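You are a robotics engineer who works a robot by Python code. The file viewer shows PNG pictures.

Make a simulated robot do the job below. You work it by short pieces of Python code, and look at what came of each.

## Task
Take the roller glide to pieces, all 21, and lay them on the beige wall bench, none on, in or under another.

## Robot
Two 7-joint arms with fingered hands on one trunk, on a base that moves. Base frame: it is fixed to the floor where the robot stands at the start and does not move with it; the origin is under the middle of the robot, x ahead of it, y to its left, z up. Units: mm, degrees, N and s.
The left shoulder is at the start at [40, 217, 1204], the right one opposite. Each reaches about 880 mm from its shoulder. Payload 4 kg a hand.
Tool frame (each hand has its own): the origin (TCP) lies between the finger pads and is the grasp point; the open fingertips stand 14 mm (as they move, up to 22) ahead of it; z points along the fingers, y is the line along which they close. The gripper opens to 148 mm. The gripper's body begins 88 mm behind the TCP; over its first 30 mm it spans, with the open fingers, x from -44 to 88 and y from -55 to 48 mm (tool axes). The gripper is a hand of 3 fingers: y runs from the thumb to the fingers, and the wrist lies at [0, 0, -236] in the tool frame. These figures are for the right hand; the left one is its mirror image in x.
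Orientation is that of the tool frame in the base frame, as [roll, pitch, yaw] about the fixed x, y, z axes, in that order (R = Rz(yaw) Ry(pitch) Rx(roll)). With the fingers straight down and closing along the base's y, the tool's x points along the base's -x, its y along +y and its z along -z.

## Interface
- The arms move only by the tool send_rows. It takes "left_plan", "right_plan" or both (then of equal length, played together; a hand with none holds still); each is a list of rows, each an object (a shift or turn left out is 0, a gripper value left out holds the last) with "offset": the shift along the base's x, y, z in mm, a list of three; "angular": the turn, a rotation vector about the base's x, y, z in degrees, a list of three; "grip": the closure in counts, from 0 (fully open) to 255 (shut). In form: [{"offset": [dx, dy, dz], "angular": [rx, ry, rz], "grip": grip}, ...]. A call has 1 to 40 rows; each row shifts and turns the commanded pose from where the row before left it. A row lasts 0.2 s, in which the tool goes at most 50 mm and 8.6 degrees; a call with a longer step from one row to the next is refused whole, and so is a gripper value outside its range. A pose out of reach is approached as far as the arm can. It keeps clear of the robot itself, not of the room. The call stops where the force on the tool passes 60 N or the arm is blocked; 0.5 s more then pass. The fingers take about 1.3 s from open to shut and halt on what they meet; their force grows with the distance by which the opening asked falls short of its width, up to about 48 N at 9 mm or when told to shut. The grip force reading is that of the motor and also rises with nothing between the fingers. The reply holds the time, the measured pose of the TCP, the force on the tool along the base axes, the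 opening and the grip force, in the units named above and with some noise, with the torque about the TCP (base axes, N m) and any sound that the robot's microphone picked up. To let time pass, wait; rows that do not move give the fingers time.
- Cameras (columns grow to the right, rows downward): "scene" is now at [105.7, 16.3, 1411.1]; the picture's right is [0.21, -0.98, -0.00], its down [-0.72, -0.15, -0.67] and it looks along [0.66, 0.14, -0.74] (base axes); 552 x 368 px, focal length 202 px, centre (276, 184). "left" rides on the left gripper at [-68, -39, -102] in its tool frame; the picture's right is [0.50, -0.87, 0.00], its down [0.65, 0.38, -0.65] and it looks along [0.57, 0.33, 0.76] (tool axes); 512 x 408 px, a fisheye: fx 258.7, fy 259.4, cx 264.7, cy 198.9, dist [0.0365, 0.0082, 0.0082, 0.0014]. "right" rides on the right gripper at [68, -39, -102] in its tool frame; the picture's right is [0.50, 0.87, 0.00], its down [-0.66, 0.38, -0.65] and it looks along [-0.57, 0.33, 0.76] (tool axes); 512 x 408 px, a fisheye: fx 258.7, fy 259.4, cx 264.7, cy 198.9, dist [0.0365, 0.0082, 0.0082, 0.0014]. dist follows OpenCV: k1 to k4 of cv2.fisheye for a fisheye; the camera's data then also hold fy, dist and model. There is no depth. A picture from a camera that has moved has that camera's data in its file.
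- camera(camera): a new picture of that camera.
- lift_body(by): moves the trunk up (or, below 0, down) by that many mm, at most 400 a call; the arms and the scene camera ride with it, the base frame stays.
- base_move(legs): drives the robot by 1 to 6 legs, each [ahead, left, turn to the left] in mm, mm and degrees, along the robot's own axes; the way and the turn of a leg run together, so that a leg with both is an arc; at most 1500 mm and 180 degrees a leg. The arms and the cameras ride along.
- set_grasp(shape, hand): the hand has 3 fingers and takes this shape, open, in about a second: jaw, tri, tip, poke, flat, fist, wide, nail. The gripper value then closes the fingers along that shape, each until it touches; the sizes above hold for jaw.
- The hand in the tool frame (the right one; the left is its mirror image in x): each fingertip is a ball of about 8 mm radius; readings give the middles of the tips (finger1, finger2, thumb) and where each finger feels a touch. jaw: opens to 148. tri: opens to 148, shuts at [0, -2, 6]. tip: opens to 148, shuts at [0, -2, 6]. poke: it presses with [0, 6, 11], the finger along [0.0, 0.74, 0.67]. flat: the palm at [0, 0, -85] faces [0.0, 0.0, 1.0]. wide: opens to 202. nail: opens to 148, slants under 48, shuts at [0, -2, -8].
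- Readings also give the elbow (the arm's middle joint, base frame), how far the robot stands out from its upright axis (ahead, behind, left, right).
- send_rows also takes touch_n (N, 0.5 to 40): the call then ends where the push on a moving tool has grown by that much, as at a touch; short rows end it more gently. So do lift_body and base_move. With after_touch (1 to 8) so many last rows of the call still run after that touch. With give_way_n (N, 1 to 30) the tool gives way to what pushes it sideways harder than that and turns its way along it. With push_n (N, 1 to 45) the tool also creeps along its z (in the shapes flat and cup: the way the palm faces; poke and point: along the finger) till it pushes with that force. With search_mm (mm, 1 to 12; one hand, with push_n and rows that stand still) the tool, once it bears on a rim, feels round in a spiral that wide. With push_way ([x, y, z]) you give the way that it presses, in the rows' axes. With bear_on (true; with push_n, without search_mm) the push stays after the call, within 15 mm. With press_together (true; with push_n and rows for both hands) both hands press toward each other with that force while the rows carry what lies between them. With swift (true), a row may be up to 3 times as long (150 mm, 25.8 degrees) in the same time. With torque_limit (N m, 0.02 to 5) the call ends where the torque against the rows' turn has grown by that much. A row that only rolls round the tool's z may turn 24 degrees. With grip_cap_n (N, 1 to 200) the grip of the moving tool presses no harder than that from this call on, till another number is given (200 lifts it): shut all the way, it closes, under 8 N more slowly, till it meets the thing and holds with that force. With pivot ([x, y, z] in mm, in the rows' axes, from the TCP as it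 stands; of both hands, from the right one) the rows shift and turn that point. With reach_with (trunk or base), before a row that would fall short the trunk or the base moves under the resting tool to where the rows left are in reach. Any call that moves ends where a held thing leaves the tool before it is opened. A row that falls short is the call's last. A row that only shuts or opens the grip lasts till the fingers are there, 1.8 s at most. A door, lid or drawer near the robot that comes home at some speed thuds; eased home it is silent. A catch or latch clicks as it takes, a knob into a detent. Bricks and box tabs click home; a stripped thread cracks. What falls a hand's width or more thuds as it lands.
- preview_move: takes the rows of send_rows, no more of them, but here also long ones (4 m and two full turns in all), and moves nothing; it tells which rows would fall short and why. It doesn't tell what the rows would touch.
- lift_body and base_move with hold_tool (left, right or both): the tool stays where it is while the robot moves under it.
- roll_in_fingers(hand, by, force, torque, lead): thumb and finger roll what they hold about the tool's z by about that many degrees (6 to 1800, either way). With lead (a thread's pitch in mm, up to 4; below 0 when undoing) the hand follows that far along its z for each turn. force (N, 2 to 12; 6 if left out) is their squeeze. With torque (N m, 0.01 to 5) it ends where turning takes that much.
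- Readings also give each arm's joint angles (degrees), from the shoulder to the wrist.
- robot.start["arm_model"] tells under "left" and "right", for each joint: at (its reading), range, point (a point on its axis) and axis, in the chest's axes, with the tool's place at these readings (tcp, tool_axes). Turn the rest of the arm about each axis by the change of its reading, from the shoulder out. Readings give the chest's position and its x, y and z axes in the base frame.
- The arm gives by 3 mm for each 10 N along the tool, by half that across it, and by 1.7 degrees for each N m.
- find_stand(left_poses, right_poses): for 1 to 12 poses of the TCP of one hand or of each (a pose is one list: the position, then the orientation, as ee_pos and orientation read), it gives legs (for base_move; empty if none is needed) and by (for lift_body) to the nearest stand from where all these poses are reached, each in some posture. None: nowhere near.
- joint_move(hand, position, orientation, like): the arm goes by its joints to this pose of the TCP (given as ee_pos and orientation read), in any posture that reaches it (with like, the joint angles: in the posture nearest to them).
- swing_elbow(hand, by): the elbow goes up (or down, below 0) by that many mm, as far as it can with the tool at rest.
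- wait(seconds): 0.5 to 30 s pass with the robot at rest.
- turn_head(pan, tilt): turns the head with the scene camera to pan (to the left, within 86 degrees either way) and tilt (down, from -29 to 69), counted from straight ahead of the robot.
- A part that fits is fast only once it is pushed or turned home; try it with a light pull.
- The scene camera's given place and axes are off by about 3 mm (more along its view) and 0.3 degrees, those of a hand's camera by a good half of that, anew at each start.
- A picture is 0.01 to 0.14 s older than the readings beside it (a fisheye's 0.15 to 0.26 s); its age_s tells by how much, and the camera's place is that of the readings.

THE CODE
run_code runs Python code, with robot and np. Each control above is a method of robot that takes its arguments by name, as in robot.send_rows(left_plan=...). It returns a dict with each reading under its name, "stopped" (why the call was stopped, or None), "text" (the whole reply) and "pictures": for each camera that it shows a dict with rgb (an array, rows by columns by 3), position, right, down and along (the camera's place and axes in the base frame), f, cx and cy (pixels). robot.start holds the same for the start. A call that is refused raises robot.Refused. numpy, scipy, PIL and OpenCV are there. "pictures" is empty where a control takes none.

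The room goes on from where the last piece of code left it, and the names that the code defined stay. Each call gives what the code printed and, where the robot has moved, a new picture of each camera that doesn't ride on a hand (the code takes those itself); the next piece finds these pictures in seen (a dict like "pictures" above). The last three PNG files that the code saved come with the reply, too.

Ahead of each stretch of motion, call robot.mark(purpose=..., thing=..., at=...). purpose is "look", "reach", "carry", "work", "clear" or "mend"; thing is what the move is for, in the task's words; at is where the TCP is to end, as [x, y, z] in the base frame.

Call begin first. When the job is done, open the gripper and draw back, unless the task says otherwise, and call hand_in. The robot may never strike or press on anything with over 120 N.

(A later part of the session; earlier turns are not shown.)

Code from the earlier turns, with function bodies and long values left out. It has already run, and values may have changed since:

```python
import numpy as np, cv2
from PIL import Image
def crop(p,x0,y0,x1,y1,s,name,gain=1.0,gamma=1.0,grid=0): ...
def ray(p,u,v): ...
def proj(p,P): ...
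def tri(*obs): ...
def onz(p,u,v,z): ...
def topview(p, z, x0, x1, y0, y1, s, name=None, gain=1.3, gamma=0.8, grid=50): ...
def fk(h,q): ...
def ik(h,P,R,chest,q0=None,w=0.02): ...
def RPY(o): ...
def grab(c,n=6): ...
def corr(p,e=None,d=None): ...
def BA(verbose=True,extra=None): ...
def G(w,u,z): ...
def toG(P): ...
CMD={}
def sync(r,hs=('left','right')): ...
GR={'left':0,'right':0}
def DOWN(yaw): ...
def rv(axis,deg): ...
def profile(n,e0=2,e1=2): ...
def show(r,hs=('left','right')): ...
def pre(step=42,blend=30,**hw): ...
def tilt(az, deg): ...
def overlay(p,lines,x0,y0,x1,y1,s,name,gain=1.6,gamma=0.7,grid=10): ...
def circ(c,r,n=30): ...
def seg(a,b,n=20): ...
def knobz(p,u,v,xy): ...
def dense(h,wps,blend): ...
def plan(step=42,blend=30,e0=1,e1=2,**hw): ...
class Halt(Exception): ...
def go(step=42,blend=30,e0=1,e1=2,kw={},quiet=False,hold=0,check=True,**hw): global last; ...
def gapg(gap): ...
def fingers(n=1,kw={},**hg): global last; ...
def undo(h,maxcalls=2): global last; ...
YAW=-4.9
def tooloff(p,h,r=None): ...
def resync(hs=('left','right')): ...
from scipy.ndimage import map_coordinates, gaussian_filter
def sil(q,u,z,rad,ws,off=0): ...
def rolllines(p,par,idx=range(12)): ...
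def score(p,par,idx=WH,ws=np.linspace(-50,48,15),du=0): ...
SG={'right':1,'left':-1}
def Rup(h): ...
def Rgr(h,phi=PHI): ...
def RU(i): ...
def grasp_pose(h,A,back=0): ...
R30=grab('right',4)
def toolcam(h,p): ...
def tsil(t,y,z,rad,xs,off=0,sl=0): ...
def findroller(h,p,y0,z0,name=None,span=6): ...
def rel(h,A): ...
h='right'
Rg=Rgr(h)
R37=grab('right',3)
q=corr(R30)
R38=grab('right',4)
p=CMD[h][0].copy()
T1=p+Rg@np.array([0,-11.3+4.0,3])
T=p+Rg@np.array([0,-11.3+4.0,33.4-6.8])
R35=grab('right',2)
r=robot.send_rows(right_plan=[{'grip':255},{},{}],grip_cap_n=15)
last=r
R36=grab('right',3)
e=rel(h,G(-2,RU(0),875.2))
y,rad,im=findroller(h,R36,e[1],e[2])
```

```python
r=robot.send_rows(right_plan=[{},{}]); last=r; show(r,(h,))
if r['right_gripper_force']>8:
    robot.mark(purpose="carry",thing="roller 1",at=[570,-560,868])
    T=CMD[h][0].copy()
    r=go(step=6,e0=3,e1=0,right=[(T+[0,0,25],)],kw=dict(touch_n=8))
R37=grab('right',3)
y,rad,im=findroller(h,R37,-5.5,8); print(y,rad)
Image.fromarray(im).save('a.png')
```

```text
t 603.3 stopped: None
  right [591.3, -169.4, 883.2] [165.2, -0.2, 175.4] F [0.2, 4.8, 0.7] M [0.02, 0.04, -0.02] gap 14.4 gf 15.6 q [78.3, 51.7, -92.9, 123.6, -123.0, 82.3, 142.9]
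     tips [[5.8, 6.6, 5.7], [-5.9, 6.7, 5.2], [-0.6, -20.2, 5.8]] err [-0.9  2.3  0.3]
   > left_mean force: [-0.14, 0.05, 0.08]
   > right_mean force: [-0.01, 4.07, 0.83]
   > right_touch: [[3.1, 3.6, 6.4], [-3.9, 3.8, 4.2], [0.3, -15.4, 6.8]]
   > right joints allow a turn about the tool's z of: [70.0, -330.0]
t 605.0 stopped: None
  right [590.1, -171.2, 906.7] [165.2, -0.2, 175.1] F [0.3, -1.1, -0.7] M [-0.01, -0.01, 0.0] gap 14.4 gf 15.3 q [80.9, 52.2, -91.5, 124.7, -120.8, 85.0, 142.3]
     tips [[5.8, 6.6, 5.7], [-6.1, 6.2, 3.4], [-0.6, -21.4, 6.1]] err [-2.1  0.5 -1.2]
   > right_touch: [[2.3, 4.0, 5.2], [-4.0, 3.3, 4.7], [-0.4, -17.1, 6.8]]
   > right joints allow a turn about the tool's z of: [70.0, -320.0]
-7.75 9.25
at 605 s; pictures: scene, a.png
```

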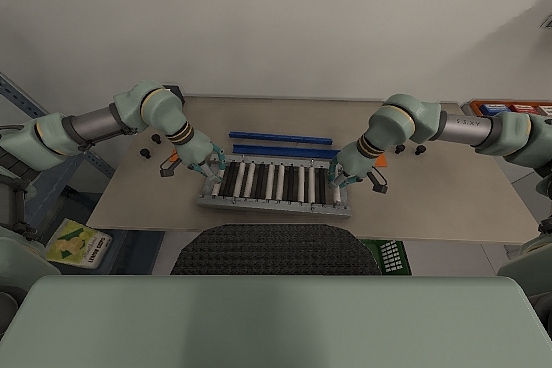

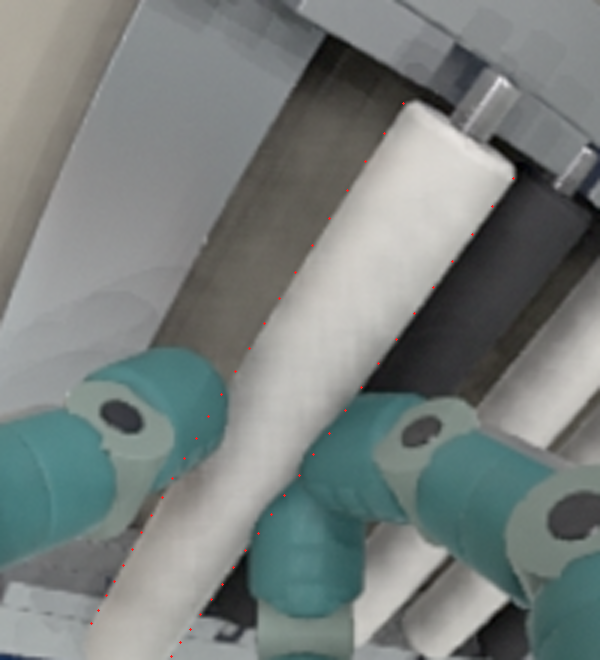

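```python
BY=-2.3
def Rpl(h): return DOWN(180+BY) if h=='right' else DOWN(BY)
HOLD=np.array([0,-7,6.5])
def slot(h,k):
    y=(-285-45*k) if h=='right' else (275+42*k)
    return np.array([585+np.tan(np.radians(-BY))*y,y,859.0])
A=slot('right',0); P=A-Rpl(h)@HOLD
robot.mark(purpose="carry",thing="roller 1",at=P.round().tolist())
p=CMD[h][0].copy()
r=go(step=25,right=[(p+[0,-25,10],Rgr(h,12)),(P+[0,8,42],Rpl(h)),(P+[0,0,7],Rpl(h))],blend=30,e0=1,e1=3)
r=go(step=2.5,e0=0,e1=0,right=[(P+[0,0,-5],)],kw=dict(touch_n=2))
R39=grab('right',2)
Image.fromarray(crop(R39,165,20,365,260,3,'tmp.jpg',1.2,0.8)).save('a.png')
```

```text
t 607.0 stopped: None
  right [572.5, -277.2, 871.5] [-179.9, -0.1, 178.1] F [-0.2, -0.5, 0.0] M [0.01, -0.02, 0.0] gap 14.4 gf 14.7 q [85.2, 59.2, -102.9, 125.3, -129.9, 92.9, 131.9]
     tips [[5.8, 6.6, 5.7], [-6.1, 6.2, 3.4], [-0.6, -21.4, 6.1]] err [-1.3  0.8 -1. ]
   > right_touch: [[2.4, 3.6, 6.0], -, [0.8, -15.9, 7.1]]
   > right joints allow a turn about the tool's z of: [70.0, -320.0]
t 608.2 stopped: stopped in row 4 (right hand): the force on the tool changed by as much as was asked; the commanded pose now lies on the row's line, as far along as the tool got
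  right [575.0, -278.2, 868.6] [-179.8, -0.2, 178.1] F [0.0, 0.4, 1.2] M [-0.01, 0.01, 0.02] gap 14.4 gf 15.3 q [84.7, 59.0, -102.9, 124.8, -130.2, 92.5, 131.9]
     tips [[5.2, 5.3, 5.2], [-6.1, 6.2, 3.4], [-0.6, -21.4, 6.1]] err [0. 0. 0.]
   > right_touch: [[2.4, 4.0, 6.4], -, [0.3, -15.6, 6.7]]
   > right joints allow a turn about the tool's z of: [70.0, -320.0]
   > stopped in row 4 (right hand): the force on the tool changed by as much as was asked; the commanded pose now lies on the row's line, as far along as the tool got
at 608 s; pictures: scene, a.png
```

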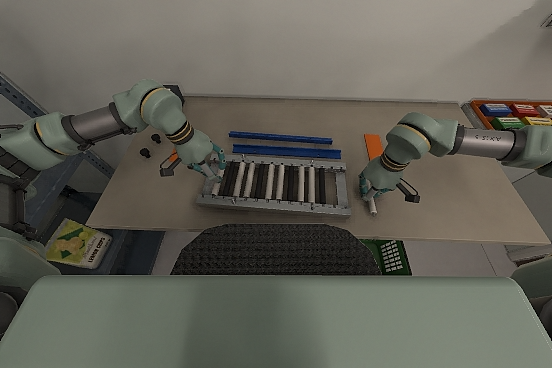

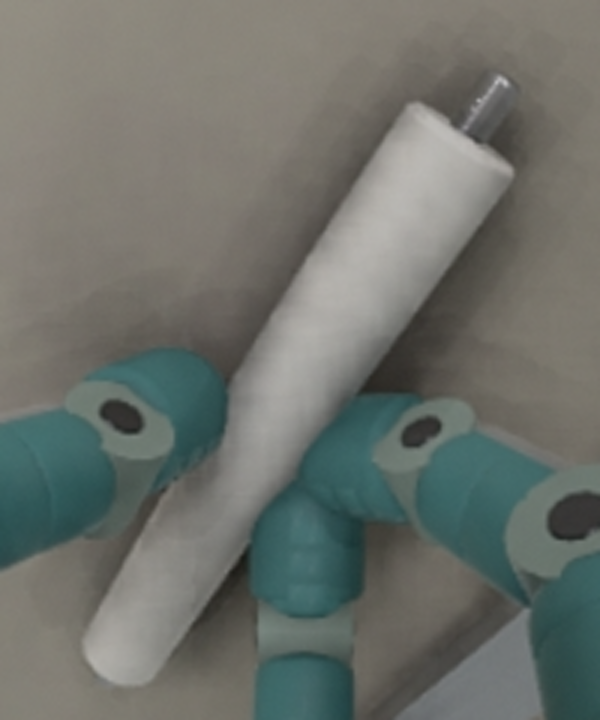

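```python
resync(('right',))
robot.mark(purpose="clear",thing="roller 1",at=[575,-278,905])
r=robot.send_rows(right_plan=[{'grip':gapg(19)},{'grip':gapg(25)},{'grip':gapg(32)}]); last=r; GR[h]=gapg(32); show(r,(h,))
R40=grab('right',2)
r=robot.wait(seconds=0.5); last=r
R41=grab('right',2)
ims=[]
for p in (R40,R41):
    y,rad,im=findroller(h,p,-6,8.5); print(y,rad); ims.append(im)
Image.fromarray(np.hstack(ims)).save('a.png')
```

```text
right cmd [ 572.6 -278.   867.9] meas [575.0, -278.2, 868.6]
t 610.2 stopped: None
  right [575.0, -278.2, 868.2] [-179.9, -0.1, 178.1] F [-0.6, 0.2, -0.1] M [0.02, 0.0, 0.02] gap 32.9 gf 0.0 q [84.6, 59.0, -103.0, 124.9, -130.3, 92.5, 132.0]
     tips [[21.9, 12.0, 5.9], [-20.8, 11.9, 6.2], [0.4, -23.6, 4.3]] err [ 2.4 -0.2  0.3]
   > left_mean force: [0.07, 0.13, 0.2]
   > right_mean force: [-0.16, -0.32, 0.81]
   > right joints allow a turn about the tool's z of: [70.0, -320.0]
-4.5 9.25
-4.75 9.25
at 611 s; pictures: scene, a.png
```

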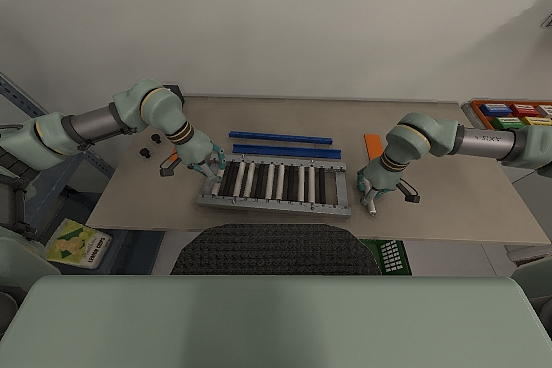

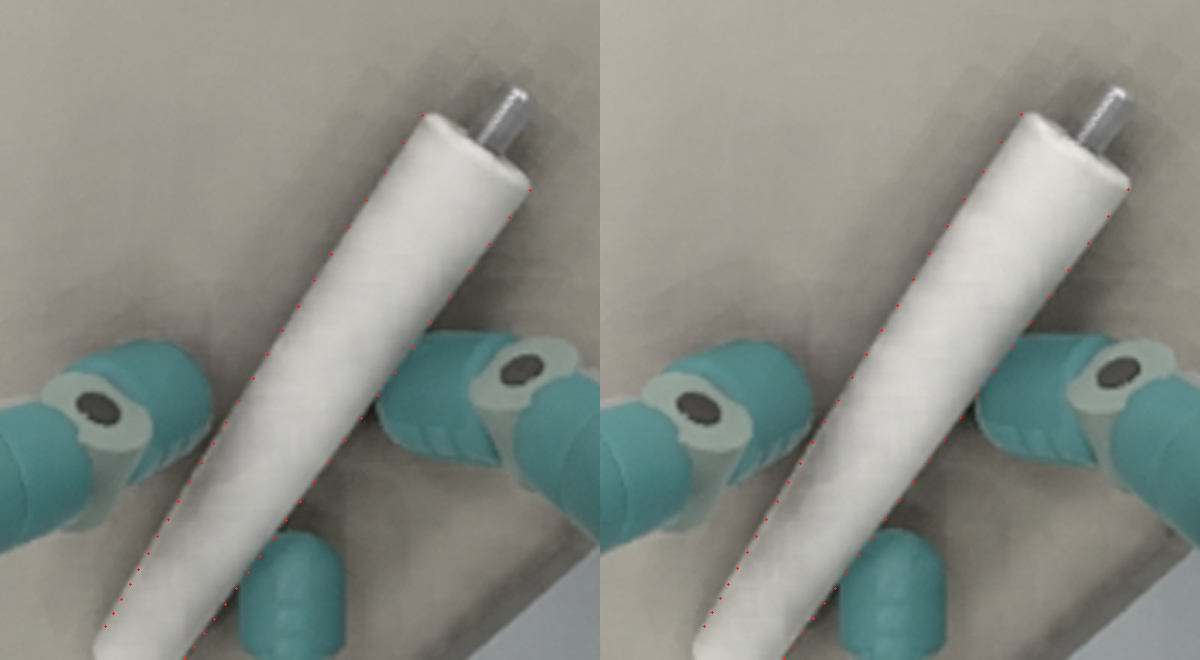

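```python
OFF=np.array([0,-5.0,6.8])
def Rgr(h,phi=20): return tilt(90*SG[h]+YAW,phi)@Rup(h)
def RU(i): return 1.0+(i-5.5)*32.1
ZA=874.5
def grasp_pose(h,A,back=0,phi=20):
    R=Rgr(h,phi); return A-R@(OFF+[0,0,back]),R
p=CMD[h][0].copy()
Tp,Rg=grasp_pose(h,G(-2,RU(1),ZA),26)
robot.mark(purpose="reach",thing="roller 2",at=grasp_pose(h,G(-2,RU(1),ZA))[0].round().tolist())
r=go(step=25,right=[(p+[0,0.7,22],),(p+[5,40,55],Rgr(h,8)),(Tp+Rg@[0,0,-18],Rg,gapg(31)),(Tp,Rg)],blend=20,e0=3)
R42=grab('right',4); S42=grab('scene',4); L42=grab('left',4)
ims=[]; F={}
for hh,p,i in (('left',L42,11),('right',R42,1)):
    e=rel(hh,G(-2,RU(i),ZA)); y,rad,im=findroller(hh,p,e[1],e[2],span=4); ims.append(im); F[hh]=np.array([e[0],y,e[2]]); print(hh,'expected',e.round(1),'found y',round(y,2),rad)
Image.fromarray(np.hstack(ims)).save('a.png')
topview(corr(S42),859,440,900,-650,560,1.3,'b.png')
```

```text
t 613.1 stopped: None
  right [594.8, -149.0, 906.8] [160.0, -0.3, 175.0] F [0.1, -0.9, 0.0] M [0.01, -0.02, -0.01] gap 31.2 gf 0.0 q [78.9, 51.6, -89.5, 124.2, -118.4, 80.0, 144.0]
     tips [[21.0, 10.6, 5.7], [-20.8, 11.9, 6.2], [0.1, -22.2, 6.3]] err [ 0.6 -0.  -0.2]
   > right joints allow a turn about the tool's z of: [30.0, -330.0]
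left expected [ 0.5 -5.6 35.6] found y -6.31 9.25
right expected [ 0.4 -4.9 32.6] found y -0.92 9.25
at 613 s; pictures: scene, a.png, b.png
```

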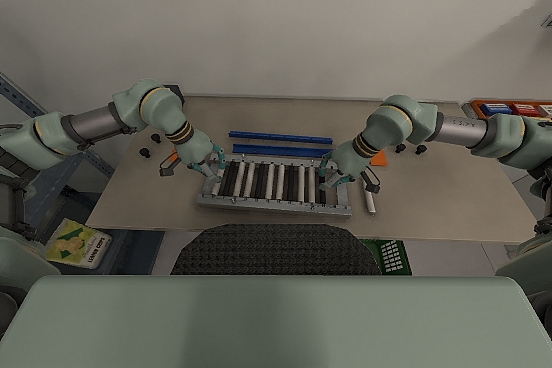

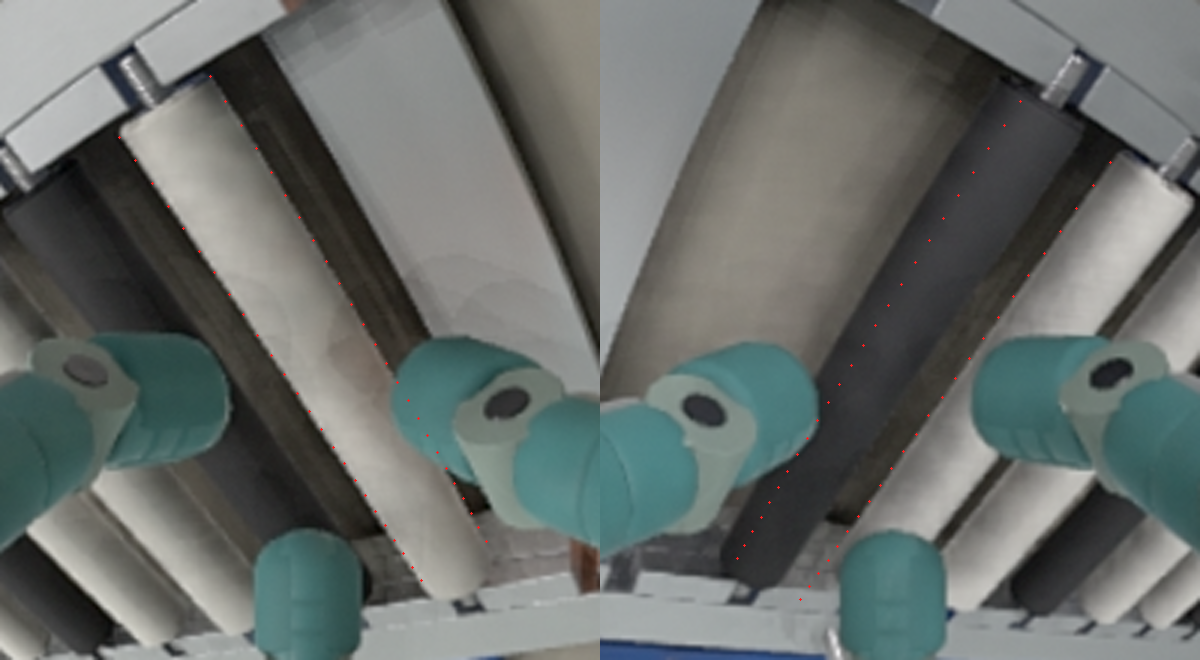

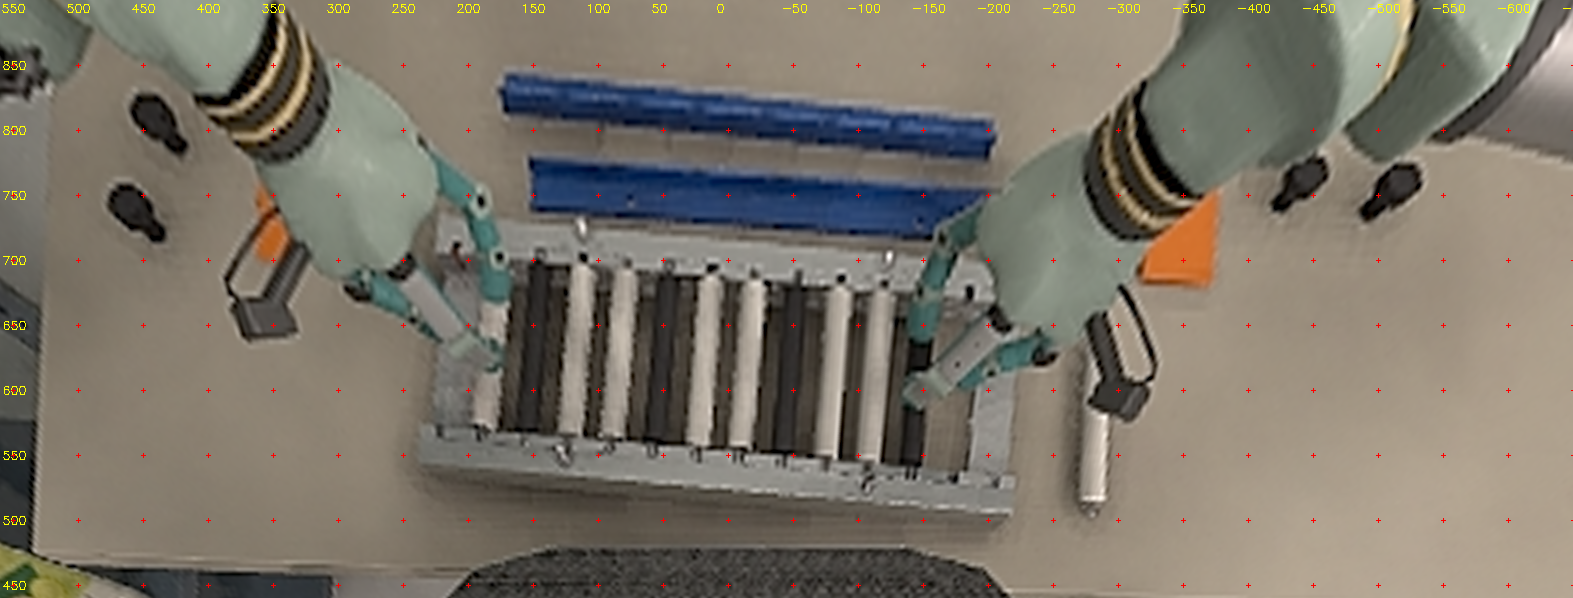

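```python
def findroller(h,p,y0,z0,dark=False,span=4):
    t=toolcam(h,p); lg=np.log(p['rgb']+6); s=1 if h=='right' else -1
    g=gaussian_filter(lg[...,2]-0.5*(lg[...,0]+lg[...,1]),0.8) if dark else gaussian_filter(lg.mean(2),0.6)
    xs=s*np.r_[np.linspace(5,55,26),np.linspace(-55,-30,8)]; o=1.0 if dark else 0.6
    best=(-1,y0,9)
    for y in np.arange(y0-span,y0+span+.01,.25):
        for rad in ((9,) if dark else (8.75,9,9.25)):
            a=tsil(t,y,z0,rad,xs,-o); b=tsil(t,y,z0,rad,xs,o); sc=1
            for k in range(2):
                ua=proj(t,a[k])[:,::-1].T; ub=proj(t,b[k])[:,::-1].T
                sc*=max(np.median(map_coordinates(g,ua,order=1)-map_coordinates(g,ub,order=1)),0)+0.003
            if sc>best[0]: best=(sc,y,rad)
    _,y,rad=best
    im=crop(p,165,20,365,240,3,'tmp.jpg',1.6,0.65,0)
    for ln in tsil(t,y,z0,rad,np.linspace(-60,60,25)):
        for a in (proj(t,ln)-[165,20]+.5)*3: cv2.circle(im,(int(a[0]),int(a[1])),1,(255,30,30),-1)
    return y,rad,im
DARK=[1,4,7,10]
def measure(name='a.png',**hi):
    ims=[]; F={}
    for hh in sorted(hi):
        i=hi[hh]; p=grab(hh,4); e=rel(hh,G(-2,RU(i),ZA)); y,rad,im=findroller(hh,p,e[1]-0.5,e[2],i in DARK); ims.append(im); F[hh]=np.array([e[0],y,e[2]])
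        print(hh,i,'expected',e.round(1),'found y',round(y,2),rad)
    Image.fromarray(np.hstack(ims)).save(name); return F
F=measure(left=11,right=1)
```

```text
left 11 expected [ 0.5 -5.6 35.6] found y -6.31 9.25
right 1 expected [ 0.4 -4.9 32.6] found y -6.67 9
at 613 s; pictures: a.png
```

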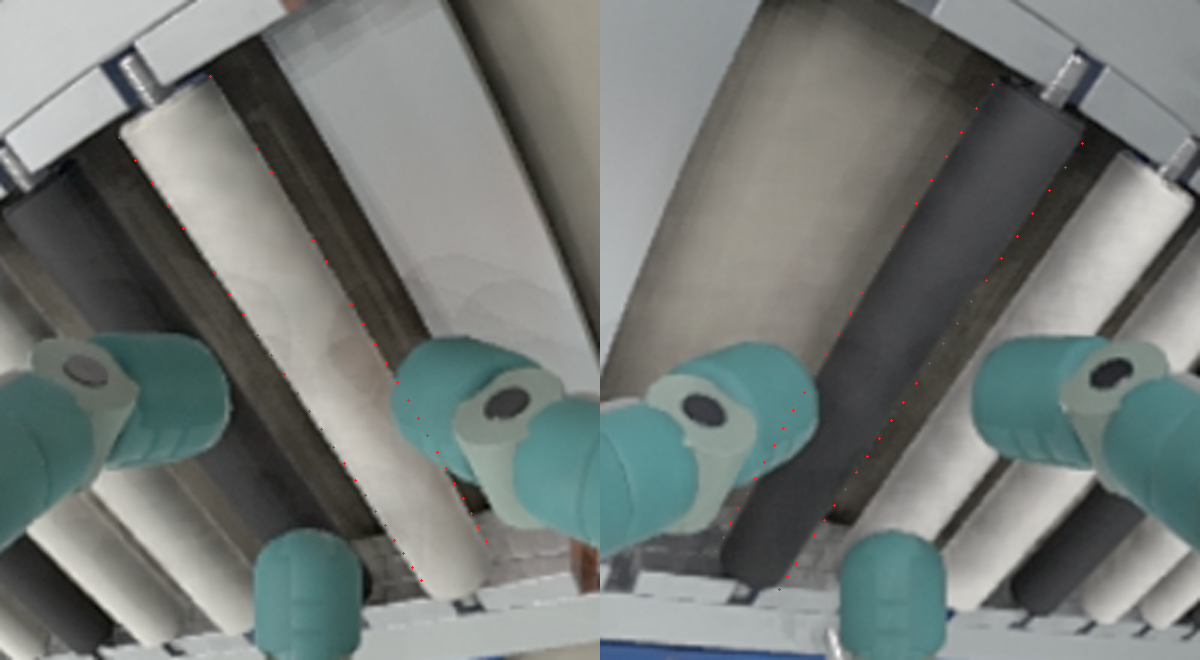

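```python
def enter(F,zoff={}):
    global last
    hw={hh:[(CMD[hh][0]+CMD[hh][1]@(F[hh]-OFF-[0,0,zoff.get(hh,0)])*1.0,)] for hh in F}
    for hh in F:
        d=F[hh]-OFF-[0,0,zoff.get(hh,0)]; R=CMD[hh][1]
        hw[hh]=[(CMD[hh][0]+R@np.array([d[0],d[1],10]),),(CMD[hh][0]+R@d,)]
    r=go(step=5,e0=0,e1=1,blend=4,kw=dict(touch_n=5),quiet=True,**hw)
    if r['stopped']: raise Halt('touch on the way in')
    r=robot.send_rows(**{hh+'_plan':[{'grip':255},{},{},{},{}] for hh in F},grip_cap_n=15); last=r
    for hh in F: GR[hh]=255
    show(r,tuple(F))
    return all(r[hh+'_gripper_force']>12 and r[hh+'_finger_gap']>10 for hh in F)
robot.mark(purpose="reach",thing="roller 2 (right hand) and roller 12 (left hand)",at=grasp_pose('right',G(-2,RU(1),ZA))[0].round().tolist())
ok=enter(F,{'left':0.7}); print(ok)
ims=[findroller(hh,grab(hh,2),-6.5,7.5,dk)[2] for hh,dk in (('left',False),('right',True))]
Image.fromarray(np.hstack(ims)).save('a.png')
```

```text
t 617.1 stopped: None
  left [620.9, 174.8, 882.0] [164.8, 0.0, -4.5] F [0.0, -5.8, 1.0] M [-0.03, -0.01, 0.02] gap 19.1 gf 15.2 q [69.9, 49.4, -79.4, 115.1, -124.1, 92.9, 121.4]
     tips [[-9.0, 7.5, 3.4], [2.9, 8.2, 5.0], [0.4, -20.3, 4.4]] err [-1.5  0.1 -0.3]
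  right [595.1, -140.3, 884.5] [159.7, -0.2, 175.1] F [1.3, 6.4, 2.3] M [0.04, -0.04, 0.0] gap 9.7 gf 14.7 q [75.9, 50.2, -90.2, 123.1, -121.3, 77.8, 145.3]
     tips [[7.8, 9.1, 9.0], [-7.5, 9.2, 7.6], [0.3, -19.4, 5.7]] err [0.7 1.4 2.3]
   > left_mean force: [0.43, -2.32, 1.01]
   > left_touch: [[-5.8, 4.6, 3.4], [2.2, 3.8, 5.2], [0.0, -15.3, 6.7]]
   > right_mean force: [0.45, 3.39, 2.73]
   > right_touch: [[8.8, 4.0, 8.3], [-6.1, 4.2, 9.0], [-0.3, -13.8, 8.5]]
   > left joints allow a turn about the tool's z of: [300.0, -80.0]
   > right joints allow a turn about the tool's z of: [60.0, -330.0]
False
at 617 s; pictures: scene, a.png
```

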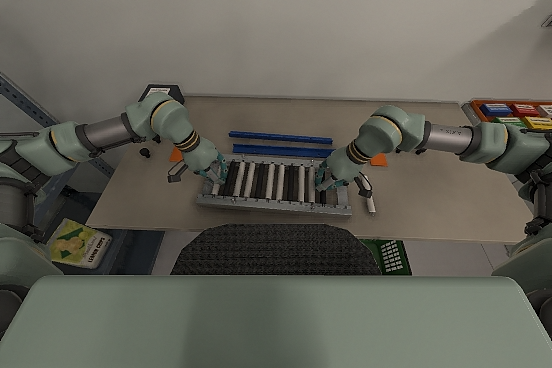

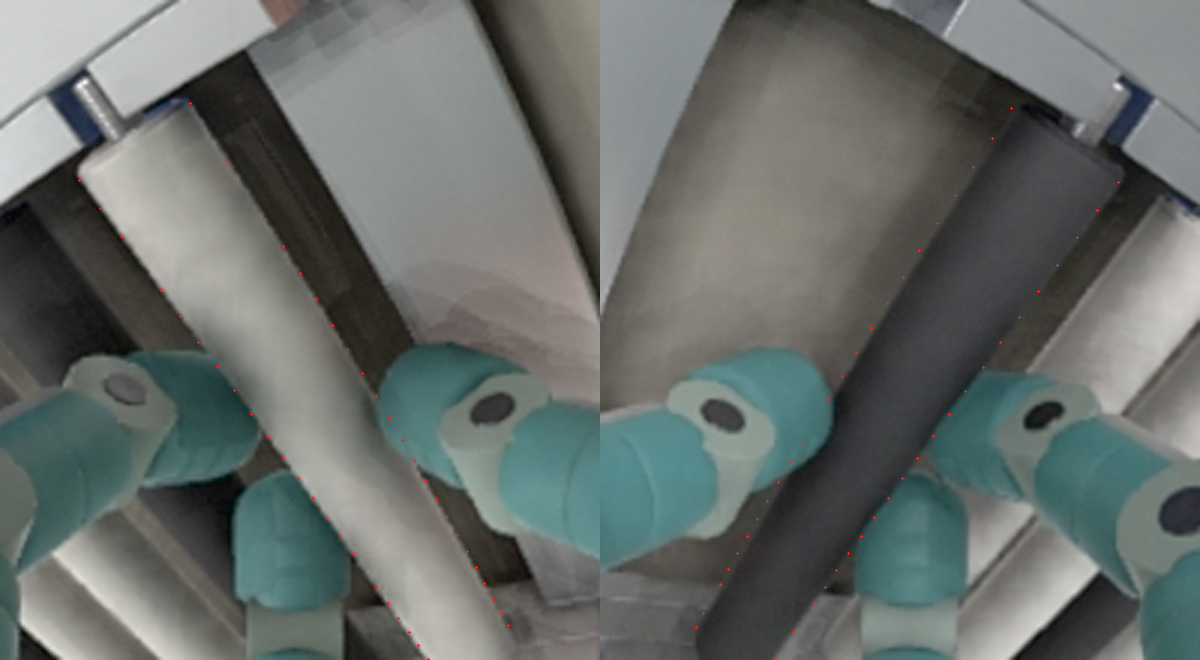

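```python
def held(hh,r=None):
    r=r or last; t=np.array(r[hh+'_fingertips'])
    return r[hh+'_gripper_force']>10 and 24<(t[0,1]+t[1,1])/2-t[2,1]<33
robot.mark(purpose="carry",thing="roller 2 (right hand) and roller 12 (left hand)",at=(slot('right',1)-Rpl('right')@HOLD).round().tolist())
r=go(step=7,e0=3,e1=0,**{hh:[(CMD[hh][0]+[0,0,25],)] for hh in ('left','right')})
print(held('left'),held('right'))
ims=[]
for hh,dk in (('left',False),('right',True)):
    y,rad,im=findroller(hh,grab(hh,2),-6.5,7.5,dk); ims.append(im); print(y)
Image.fromarray(np.hstack(ims)).save('a.png')
```

```text
t 618.9 stopped: None
  left [622.1, 175.3, 907.4] [164.8, 0.1, -4.6] F [-0.3, -0.5, -0.5] M [-0.04, 0.01, 0.0] gap 18.0 gf 14.7 q [72.7, 49.7, -78.5, 116.1, -122.5, 95.9, 121.1]
     tips [[-9.5, 6.3, 2.7], [3.0, 7.3, 4.2], [0.8, -22.1, 6.8]] err [-0.3  0.6  0.1]
  right [593.6, -142.7, 908.0] [160.0, -0.3, 175.0] F [-0.3, 0.2, -0.3] M [-0.02, 0.0, 0.0] gap 11.0 gf 14.8 q [78.4, 50.6, -88.8, 124.3, -119.3, 80.6, 144.9]
     tips [[6.2, 6.4, 5.6], [-5.1, 6.9, 5.7], [0.3, -19.4, 5.7]] err [-0.8 -1.   0.8]
   > left_touch: [-, [-0.4, 5.0, 4.8], [0.3, -16.0, 5.3]]
   > right_touch: [[4.6, 3.7, 7.5], [-1.3, 5.0, 6.6], [0.1, -14.7, 7.8]]
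   > left joints allow a turn about the tool's z of: [300.0, -80.0]
   > right joints allow a turn about the tool's z of: [30.0, -330.0]
True True
-9.25
-7.75
at 619 s; pictures: scene, a.png
```

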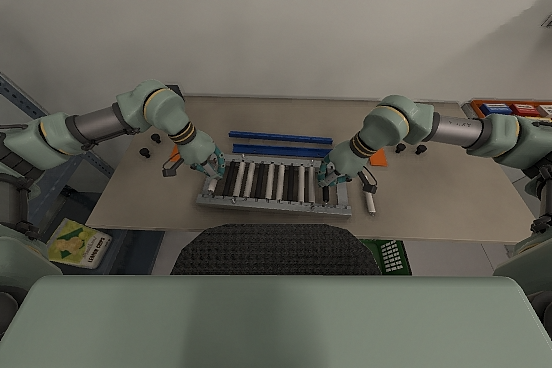

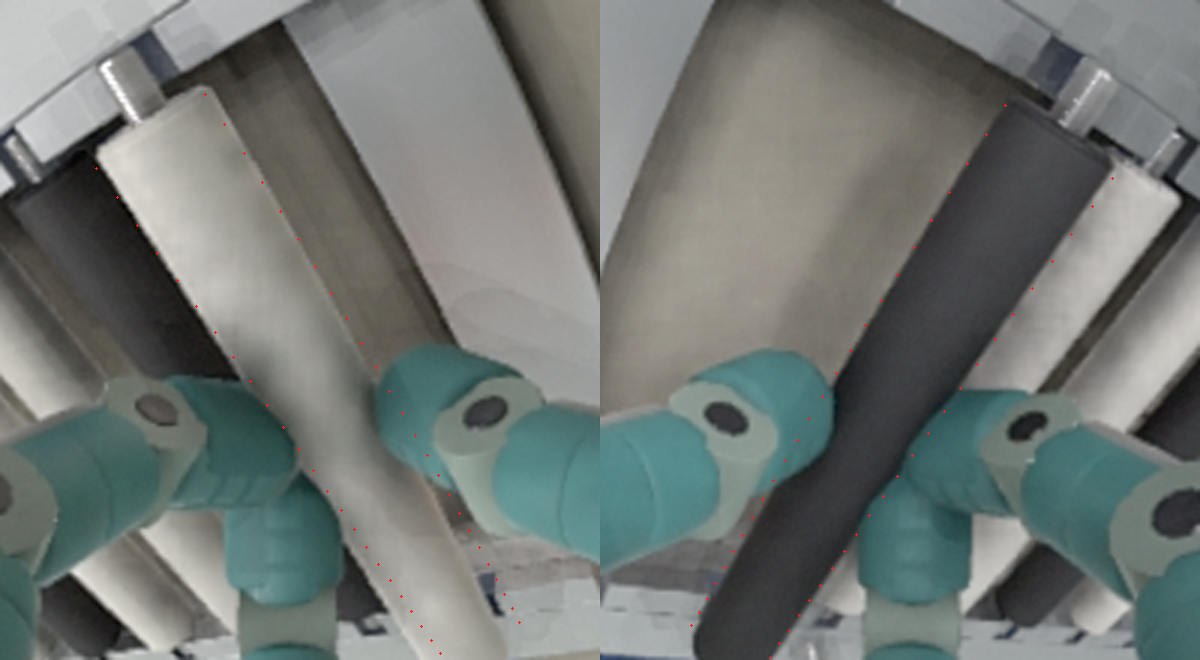

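```python
HOLD=np.array([0,-7.5,8.0])
def carry(lift=False,**hk):
    hw={}
    for hh,k in hk.items():
        P=slot(hh,k)-Rpl(hh)@HOLD; p=CMD[hh][0].copy(); s=-SG[hh]; w=[]
        if lift: p=p+[0,0,25]; w.append((p,))
        w+=[(p+[0,25*s,10],Rgr(hh,14)),(P+[0,-8*s,42],Rpl(hh)),(P+[0,0,7],Rpl(hh))]
        hw[hh]=w
    return go(step=32,blend=30,e0=4 if lift else 1,e1=3,quiet=True,**hw)
def setdown(*hs):
    hs=list(hs); zs={}
    while hs:
        z0={hh:CMD[hh][0].copy() for hh in hs}
        global last
        n=int(np.ceil(max(z0[hh][2]-860 for hh in hs)/2.5))
        r=robot.send_rows(**{hh+'_plan':[{'offset':[0,0,-(z0[hh][2]-860)/n]}]*n for hh in hs},touch_n=2); last=r
        resync(tuple(hs))
        if not r['stopped']: show(r,tuple(hs)); raise Halt('no touch')
        done=[hh for hh in hs if f'({hh} hand)' in r['stopped']] or hs
        for hh in done: print('  down',hh,r[hh+'_ee_pos'],r[hh+'_contact_force'],'touch',r.get(hh+'_touch'))
        hs=[hh for hh in hs if hh not in done]
r=carry(left=0,right=1); print(held('left'),held('right'))
setdown('left','right')
ims=[crop(grab(hh,2),140,10,390,260,2.4,'tmp.jpg',1.4,0.7) for hh in ('left','right')]
Image.fromarray(np.hstack(ims)).save('a.png')
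```

```text
True True
left cmd [595.1 267.6 867.3] meas [596.1, 267.6, 866.2]
right cmd [ 571.9 -323.   868.6] meas [571.8, -322.7, 868.7]
  down right [571.8, -322.7, 868.7] [-0.2, -0.4, -0.2] touch [None, None, [0.3, -15.6, 6.5]]
left cmd [595.1 267.6 866.3] meas [595.8, 267.3, 865.8]
  down left [595.8, 267.3, 865.8] [-1.1, 0.1, 0.5] touch [None, [0.5, 4.0, 5.1], [1.0, -16.1, 6.2]]
at 624 s; pictures: scene, a.png
```

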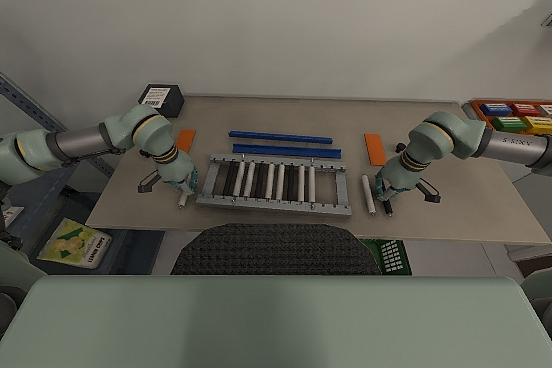

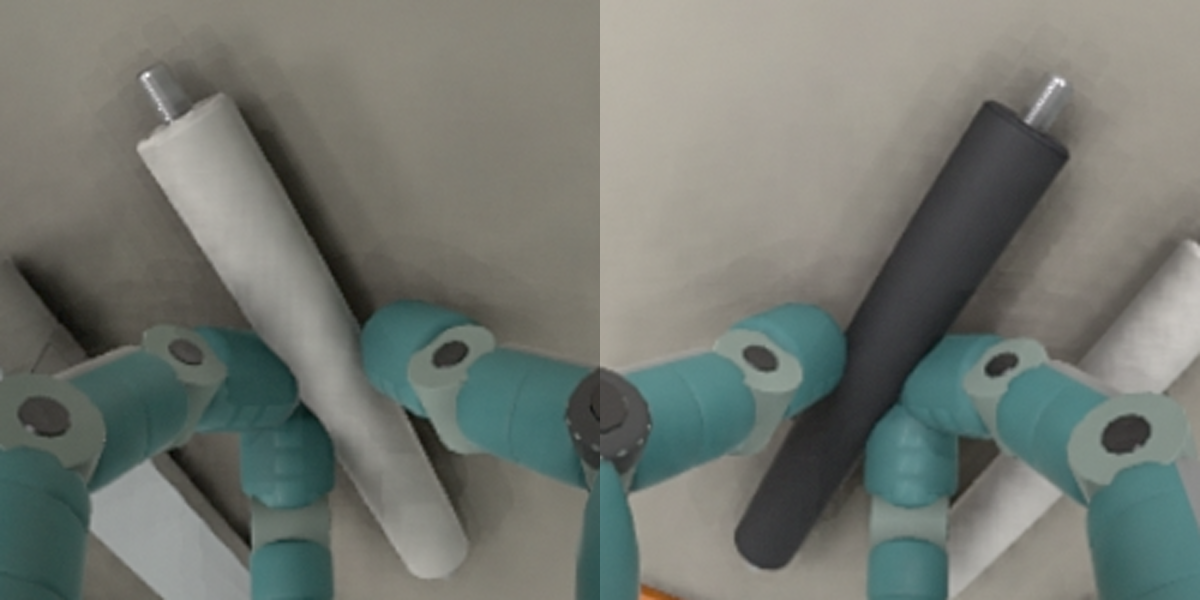

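```python
def release(name='a.png',**hi):
    global last
    r=robot.send_rows(**{hh+'_plan':[{'grip':gapg(19)},{'grip':gapg(25)},{'grip':gapg(33)}] for hh in hi}); last=r
    ims=[]; Y={}
    for hh in sorted(hi):
        GR[hh]=gapg(33); y,rad,im=findroller(hh,grab(hh,2),-6,8,hi[hh] in DARK,span=6); ims.append(im); Y[hh]=y
        print('  released',hh,'y',y,'touch',r.get(hh+'_touch'),'tips',r[hh+'_fingertips'],'F',r.get(hh+'_mean force'))
    Image.fromarray(np.hstack(ims)).save(name); return Y
robot.mark(purpose="clear",thing="rollers 2 and 12",at=[572,-322,905])
Y=release(left=11,right=1)
```

```text
released left y -10.25 touch None tips [[-20.7, 12.8, 5.3], [21.4, 12.7, 5.4], [0.1, -24.8, 6.6]] F [0.12, -0.07, 0.78]
  released right y -9.5 touch None tips [[20.8, 13.3, 5.7], [-20.7, 12.0, 6.6], [-0.5, -24.9, 6.2]] F [0.03, -0.06, 0.35]
at 626 s; pictures: scene, a.png
```

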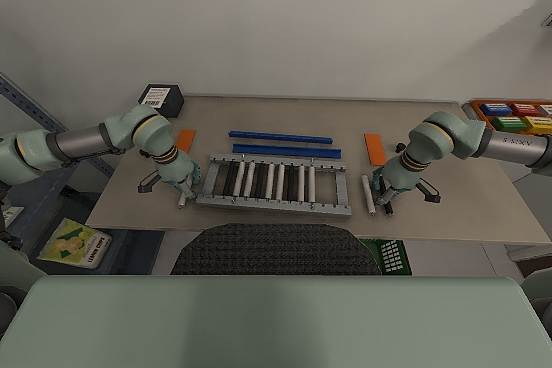

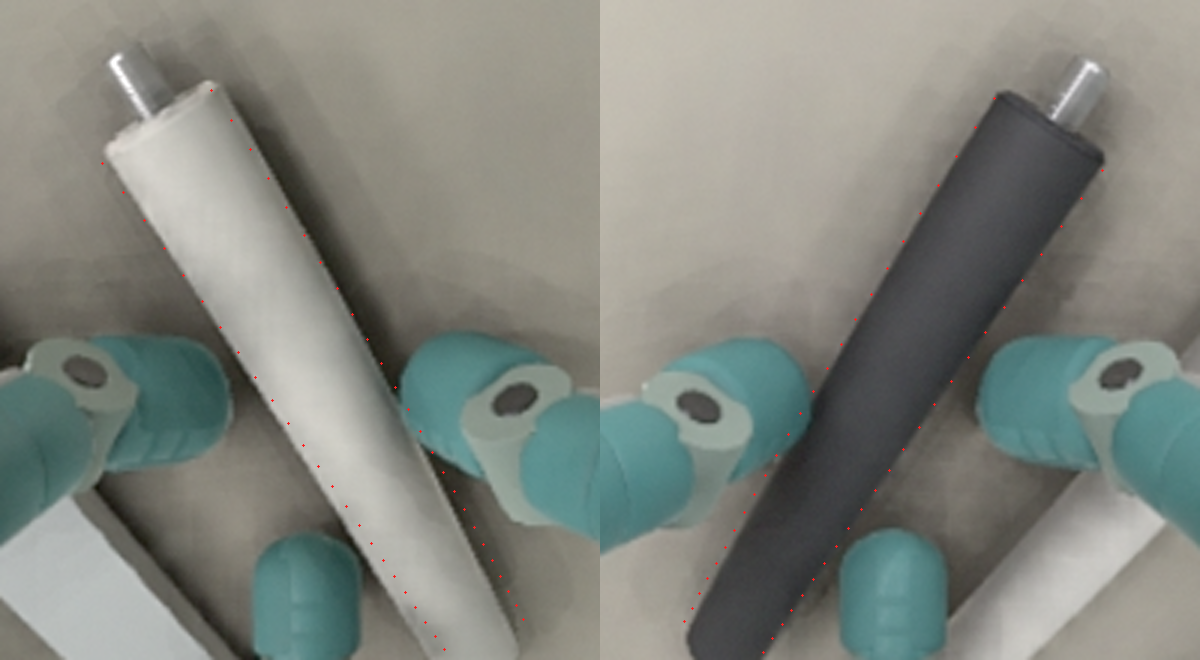

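```python
def recheck(**hi):
    Y={hh:findroller(hh,grab(hh,2),-6,8,hi[hh] in DARK,span=6)[0] for hh in hi}; print('  now y',Y); return Y
def nextpre(Y,**hi):
    hw={}
    for hh,i in hi.items():
        p=CMD[hh][0].copy(); R=CMD[hh][1]; w=[]; s=SG[hh]
        dy=np.clip(Y.get(hh,-6.2)+6.2,-3.5,3.5)
        w+=[(p+R@[0,dy,0]+[0,0,3],),(p+R@[0,dy,0]+[0,0,24],)]
        if i is not None:
            Tp,Rg=grasp_pose(hh,G(-2,RU(i),ZA),26)
            w+=[(p+[5,40*s,58],Rgr(hh,6)),(Tp+Rg@[0,0,-20],Rg,gapg(31)),(Tp,Rg)]
        hw[hh]=w
    return hw
Y=recheck(left=11,right=1)
robot.mark(purpose="reach",thing="roller 3 (right hand) and roller 11 (left hand)",at=grasp_pose('right',G(-2,RU(2),ZA))[0].round().tolist())
r=go(step=32,blend=20,e0=5,quiet=True,**nextpre(Y,left=10,right=2))
F=measure(left=10,right=2)
im=topview(corr(grab('scene',3)),859,440,900,-650,560,1.2,'b.png')
```

```text
now y {'left': np.float64(-10.25), 'right': np.float64(-9.25)}
left 10 expected [-2.3 -4.1 33.2] found y -5.63 9
right 2 expected [ 0.7 -6.6 32.7] found y -6.09 9
at 629 s; pictures: scene, a.png, b.png
```

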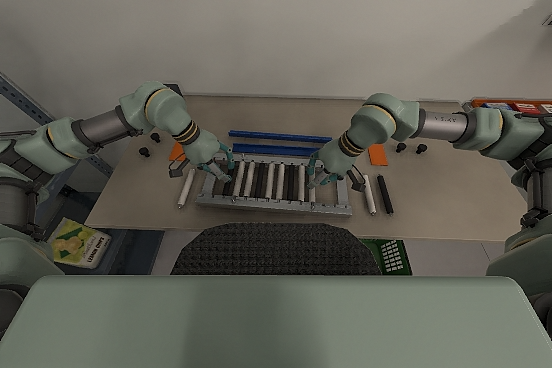

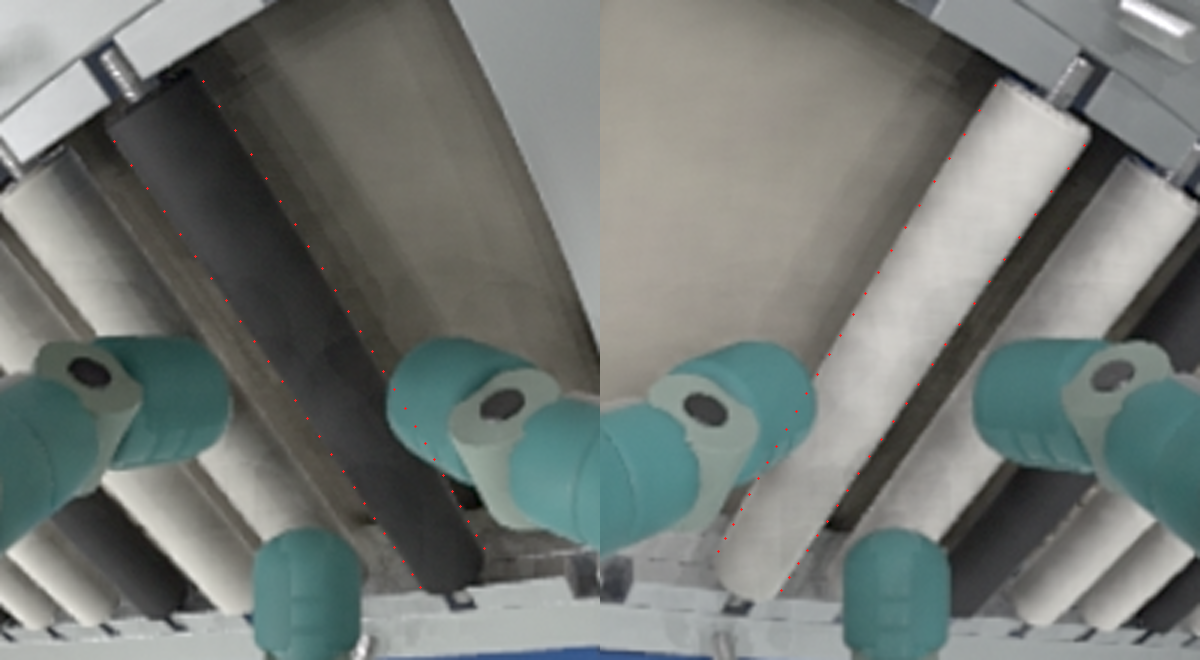

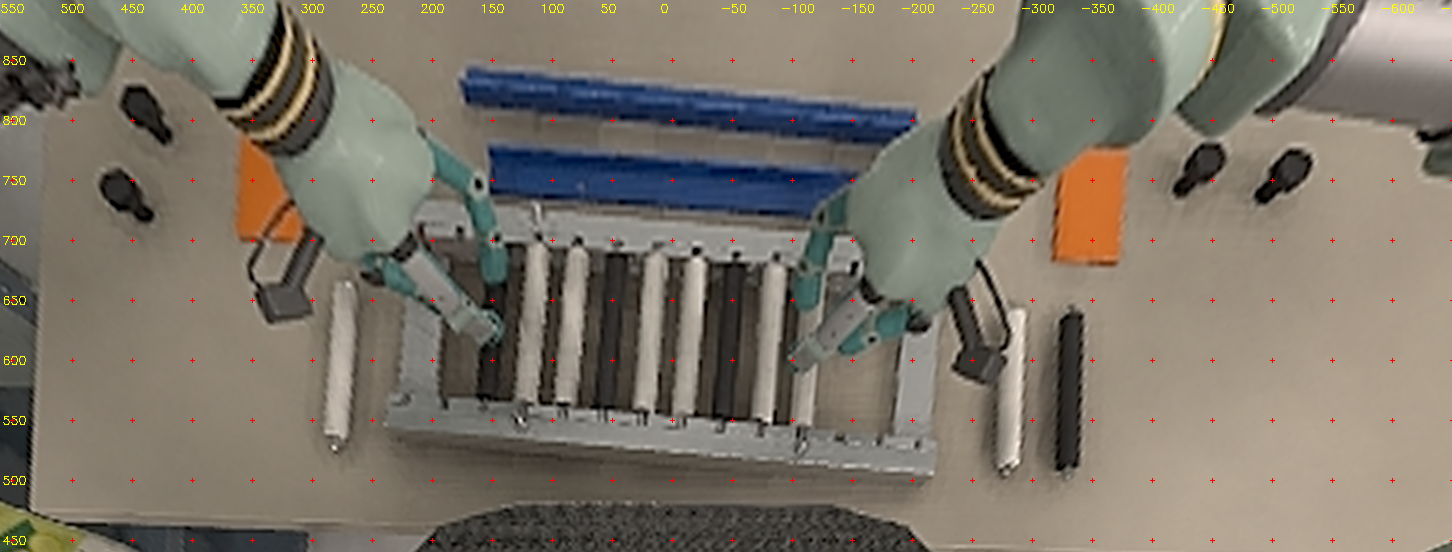

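```python
def enter(F,zoff={}):
    global last
    hw={}
    for hh in F:
        d=F[hh]-OFF-[0,0,zoff.get(hh,0)]; R=CMD[hh][1]
        hw[hh]=[(CMD[hh][0]+R@np.array([d[0],d[1],10]),),(CMD[hh][0]+R@d,)]
    r=go(step=5,e0=0,e1=1,blend=4,kw=dict(touch_n=5),quiet=True,**hw)
    if r['stopped']: raise Halt('touch on the way in')
    sh={hh:CMD[hh][1]@np.array([0,1.5,0]) for hh in F}
    r=robot.send_rows(**{hh+'_plan':[{'grip':255},{'offset':sh[hh].tolist()},{},{},{}] for hh in F},grip_cap_n=15); last=r
    for hh in F:
        GR[hh]=255; CMD[hh][0]=CMD[hh][0]+sh[hh]
        print('  grip',hh,r[hh+'_gripper_force'],'tips',r[hh+'_fingertips'],'touch',r.get(hh+'_touch'),'F',r[hh+'_contact_force'])
    return all(held(hh) for hh in F)
def nm(hi): return ' and '.join(f'roller {i+1} ({hh} hand)' for hh,i in hi.items())
def take_and_lay(F,hi,hk):
    h0=list(hi)[0]
    if not enter(F): raise Halt('no sound grip')
    robot.mark(purpose="carry",thing=nm(hi),at=(slot(h0,hk[h0])-Rpl(h0)@HOLD).round().tolist())
    r=carry(lift=True,**hk)
    if not all(held(hh) for hh in hi): show(r,tuple(hi)); raise Halt('lost')
    setdown(*hi)
    robot.mark(purpose="clear",thing=nm(hi),at=(CMD[h0][0]+[0,0,25]).round().tolist())
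    return release(name='c.png',**hi)
Y=take_and_lay(F,dict(right=2,left=10),dict(right=2,left=1))
```

```text
grip left 14.6 tips [[-7.2, 7.0, 3.9], [5.0, 7.3, 5.3], [0.1, -21.6, 6.2]] touch [[-4.0, 3.6, 3.4], [3.2, 2.4, 6.1], [-0.2, -16.0, 5.0]] F [0.6, -2.8, 0.1]
  grip right 15.4 tips [[8.7, 8.3, 1.1], [-2.0, 8.1, 3.9], [-0.1, -19.7, 5.9]] touch [[6.6, 5.3, 4.7], [-1.6, 3.7, 4.1], [0.4, -14.2, 6.3]] F [1.8, 1.7, -0.5]
right cmd [ 570.2 -367.3  866.1] meas [570.5, -368.1, 865.6]
left cmd [598.2 309.4 865. ] meas [598.0, 309.6, 866.4]
  down right [570.5, -368.1, 865.6] [-0.6, 0.5, -0.4] touch [None, [0.0, 4.1, 4.0], [0.1, -14.1, 6.8]]
left cmd [598.2 309.4 865. ] meas [597.8, 309.4, 866.4]
  down left [597.8, 309.4, 866.4] [-1.4, -0.6, 0.8] touch [[-6.2, 0.2, 4.1], [3.9, 0.0, 6.3], [0.2, -18.9, 5.3]]
  released left y -9.0 touch None tips [[-19.8, 12.4, 5.5], [20.4, 13.1, 6.2], [-0.6, -25.7, 6.8]] F [-0.03, -0.04, 1.09]
  released right y -9.75 touch None tips [[21.0, 12.7, 5.7], [-20.8, 12.1, 6.0], [0.1, -24.4, 6.3]] F [0.12, 0.15, 0.3]
at 641 s; pictures: scene, c.png
```

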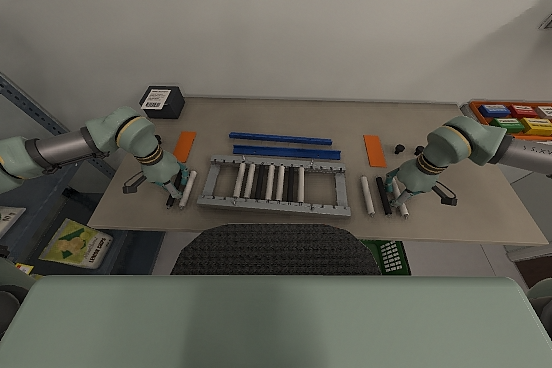

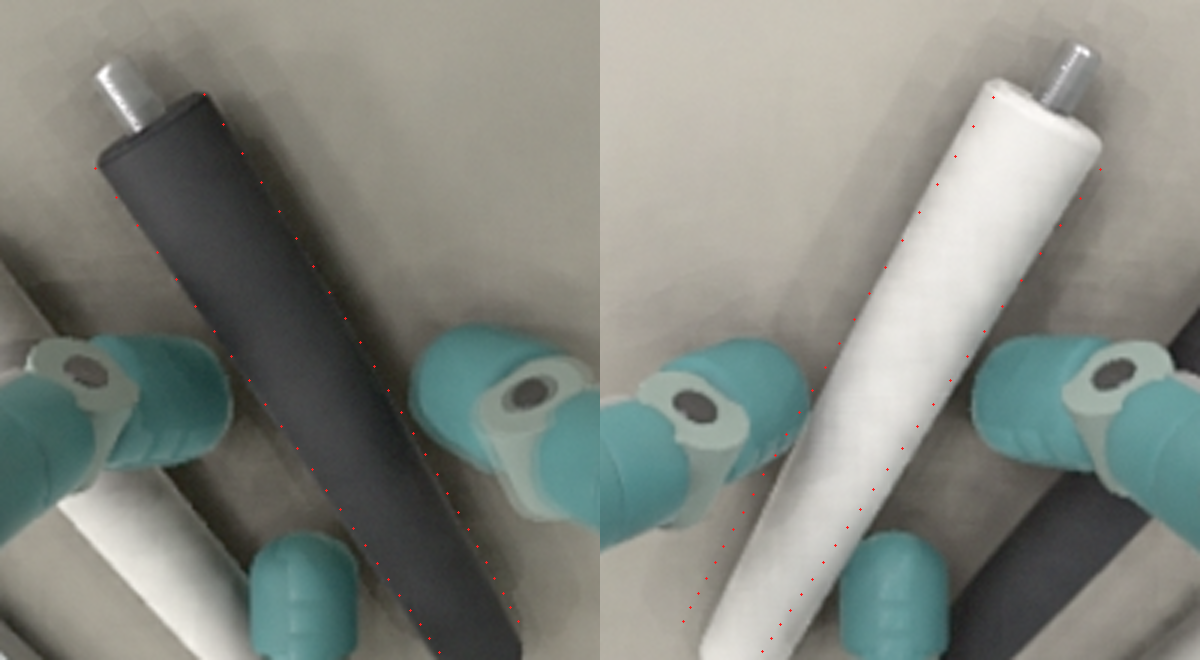

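```python
def findskew(h,p,dark,z0=7.5):
    t=toolcam(h,p); lg=np.log(p['rgb']+6); s=1 if h=='right' else -1
    g=gaussian_filter(lg.mean(2),0.6)*(-1 if dark else 1)
    xs=s*np.r_[np.linspace(12,55,14),np.linspace(-55,-25,12)]; best=(-9,0,0)
    for y in np.arange(-13,0.01,.5):
        for sl in np.arange(-.14,.141,.014):
            a=tsil(t,y,z0,9,xs,-.8,sl); b=tsil(t,y,z0,9,xs,.8,sl); sc=0
            for k in range(2):
                sc+=np.mean(np.clip(map_coordinates(g,proj(t,a[k])[:,::-1].T,order=1)-map_coordinates(g,proj(t,b[k])[:,::-1].T,order=1),-.1,.35))
            if sc>best[0]: best=(sc,y,sl)
    return best[1],best[2]
def recheck(**hi):
    Y={}
    for hh in hi:
        y,sl=findskew(hh,grab(hh,2),hi[hh] in DARK)
        # centre between thumb (x=0) and the nearer of the two fingers (x=+-21)
        Y[hh]=y+abs(sl)*10; print('  now',hh,y,round(np.degrees(sl),1))
    return Y
def advance(prev,nxt):
    Y=recheck(**prev); n2={k:v for k,v in nxt.items() if v is not None}; h0=list(n2)[0]
    robot.mark(purpose="reach",thing=nm(n2),at=grasp_pose(h0,G(-2,RU(n2[h0]),ZA))[0].round().tolist())
    go(step=36,blend=20,e0=5,quiet=True,**nextpre(Y,**nxt))
    F=measure(**n2)
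    topview(corr(grab('scene',3)),859,440,900,-650,560,1.2,'b.png')
    return F
F=advance(dict(right=2,left=10),dict(right=3,left=9))
```

```text
now right -7.5 -3.2
  now left -7.0 0.8
left 9 expected [ 0.4 -7.  33.8] found y -7.78 9
right 3 expected [ 0.4 -6.2 33.5] found y -5.23 9
at 644 s; pictures: scene, a.png, b.png
```

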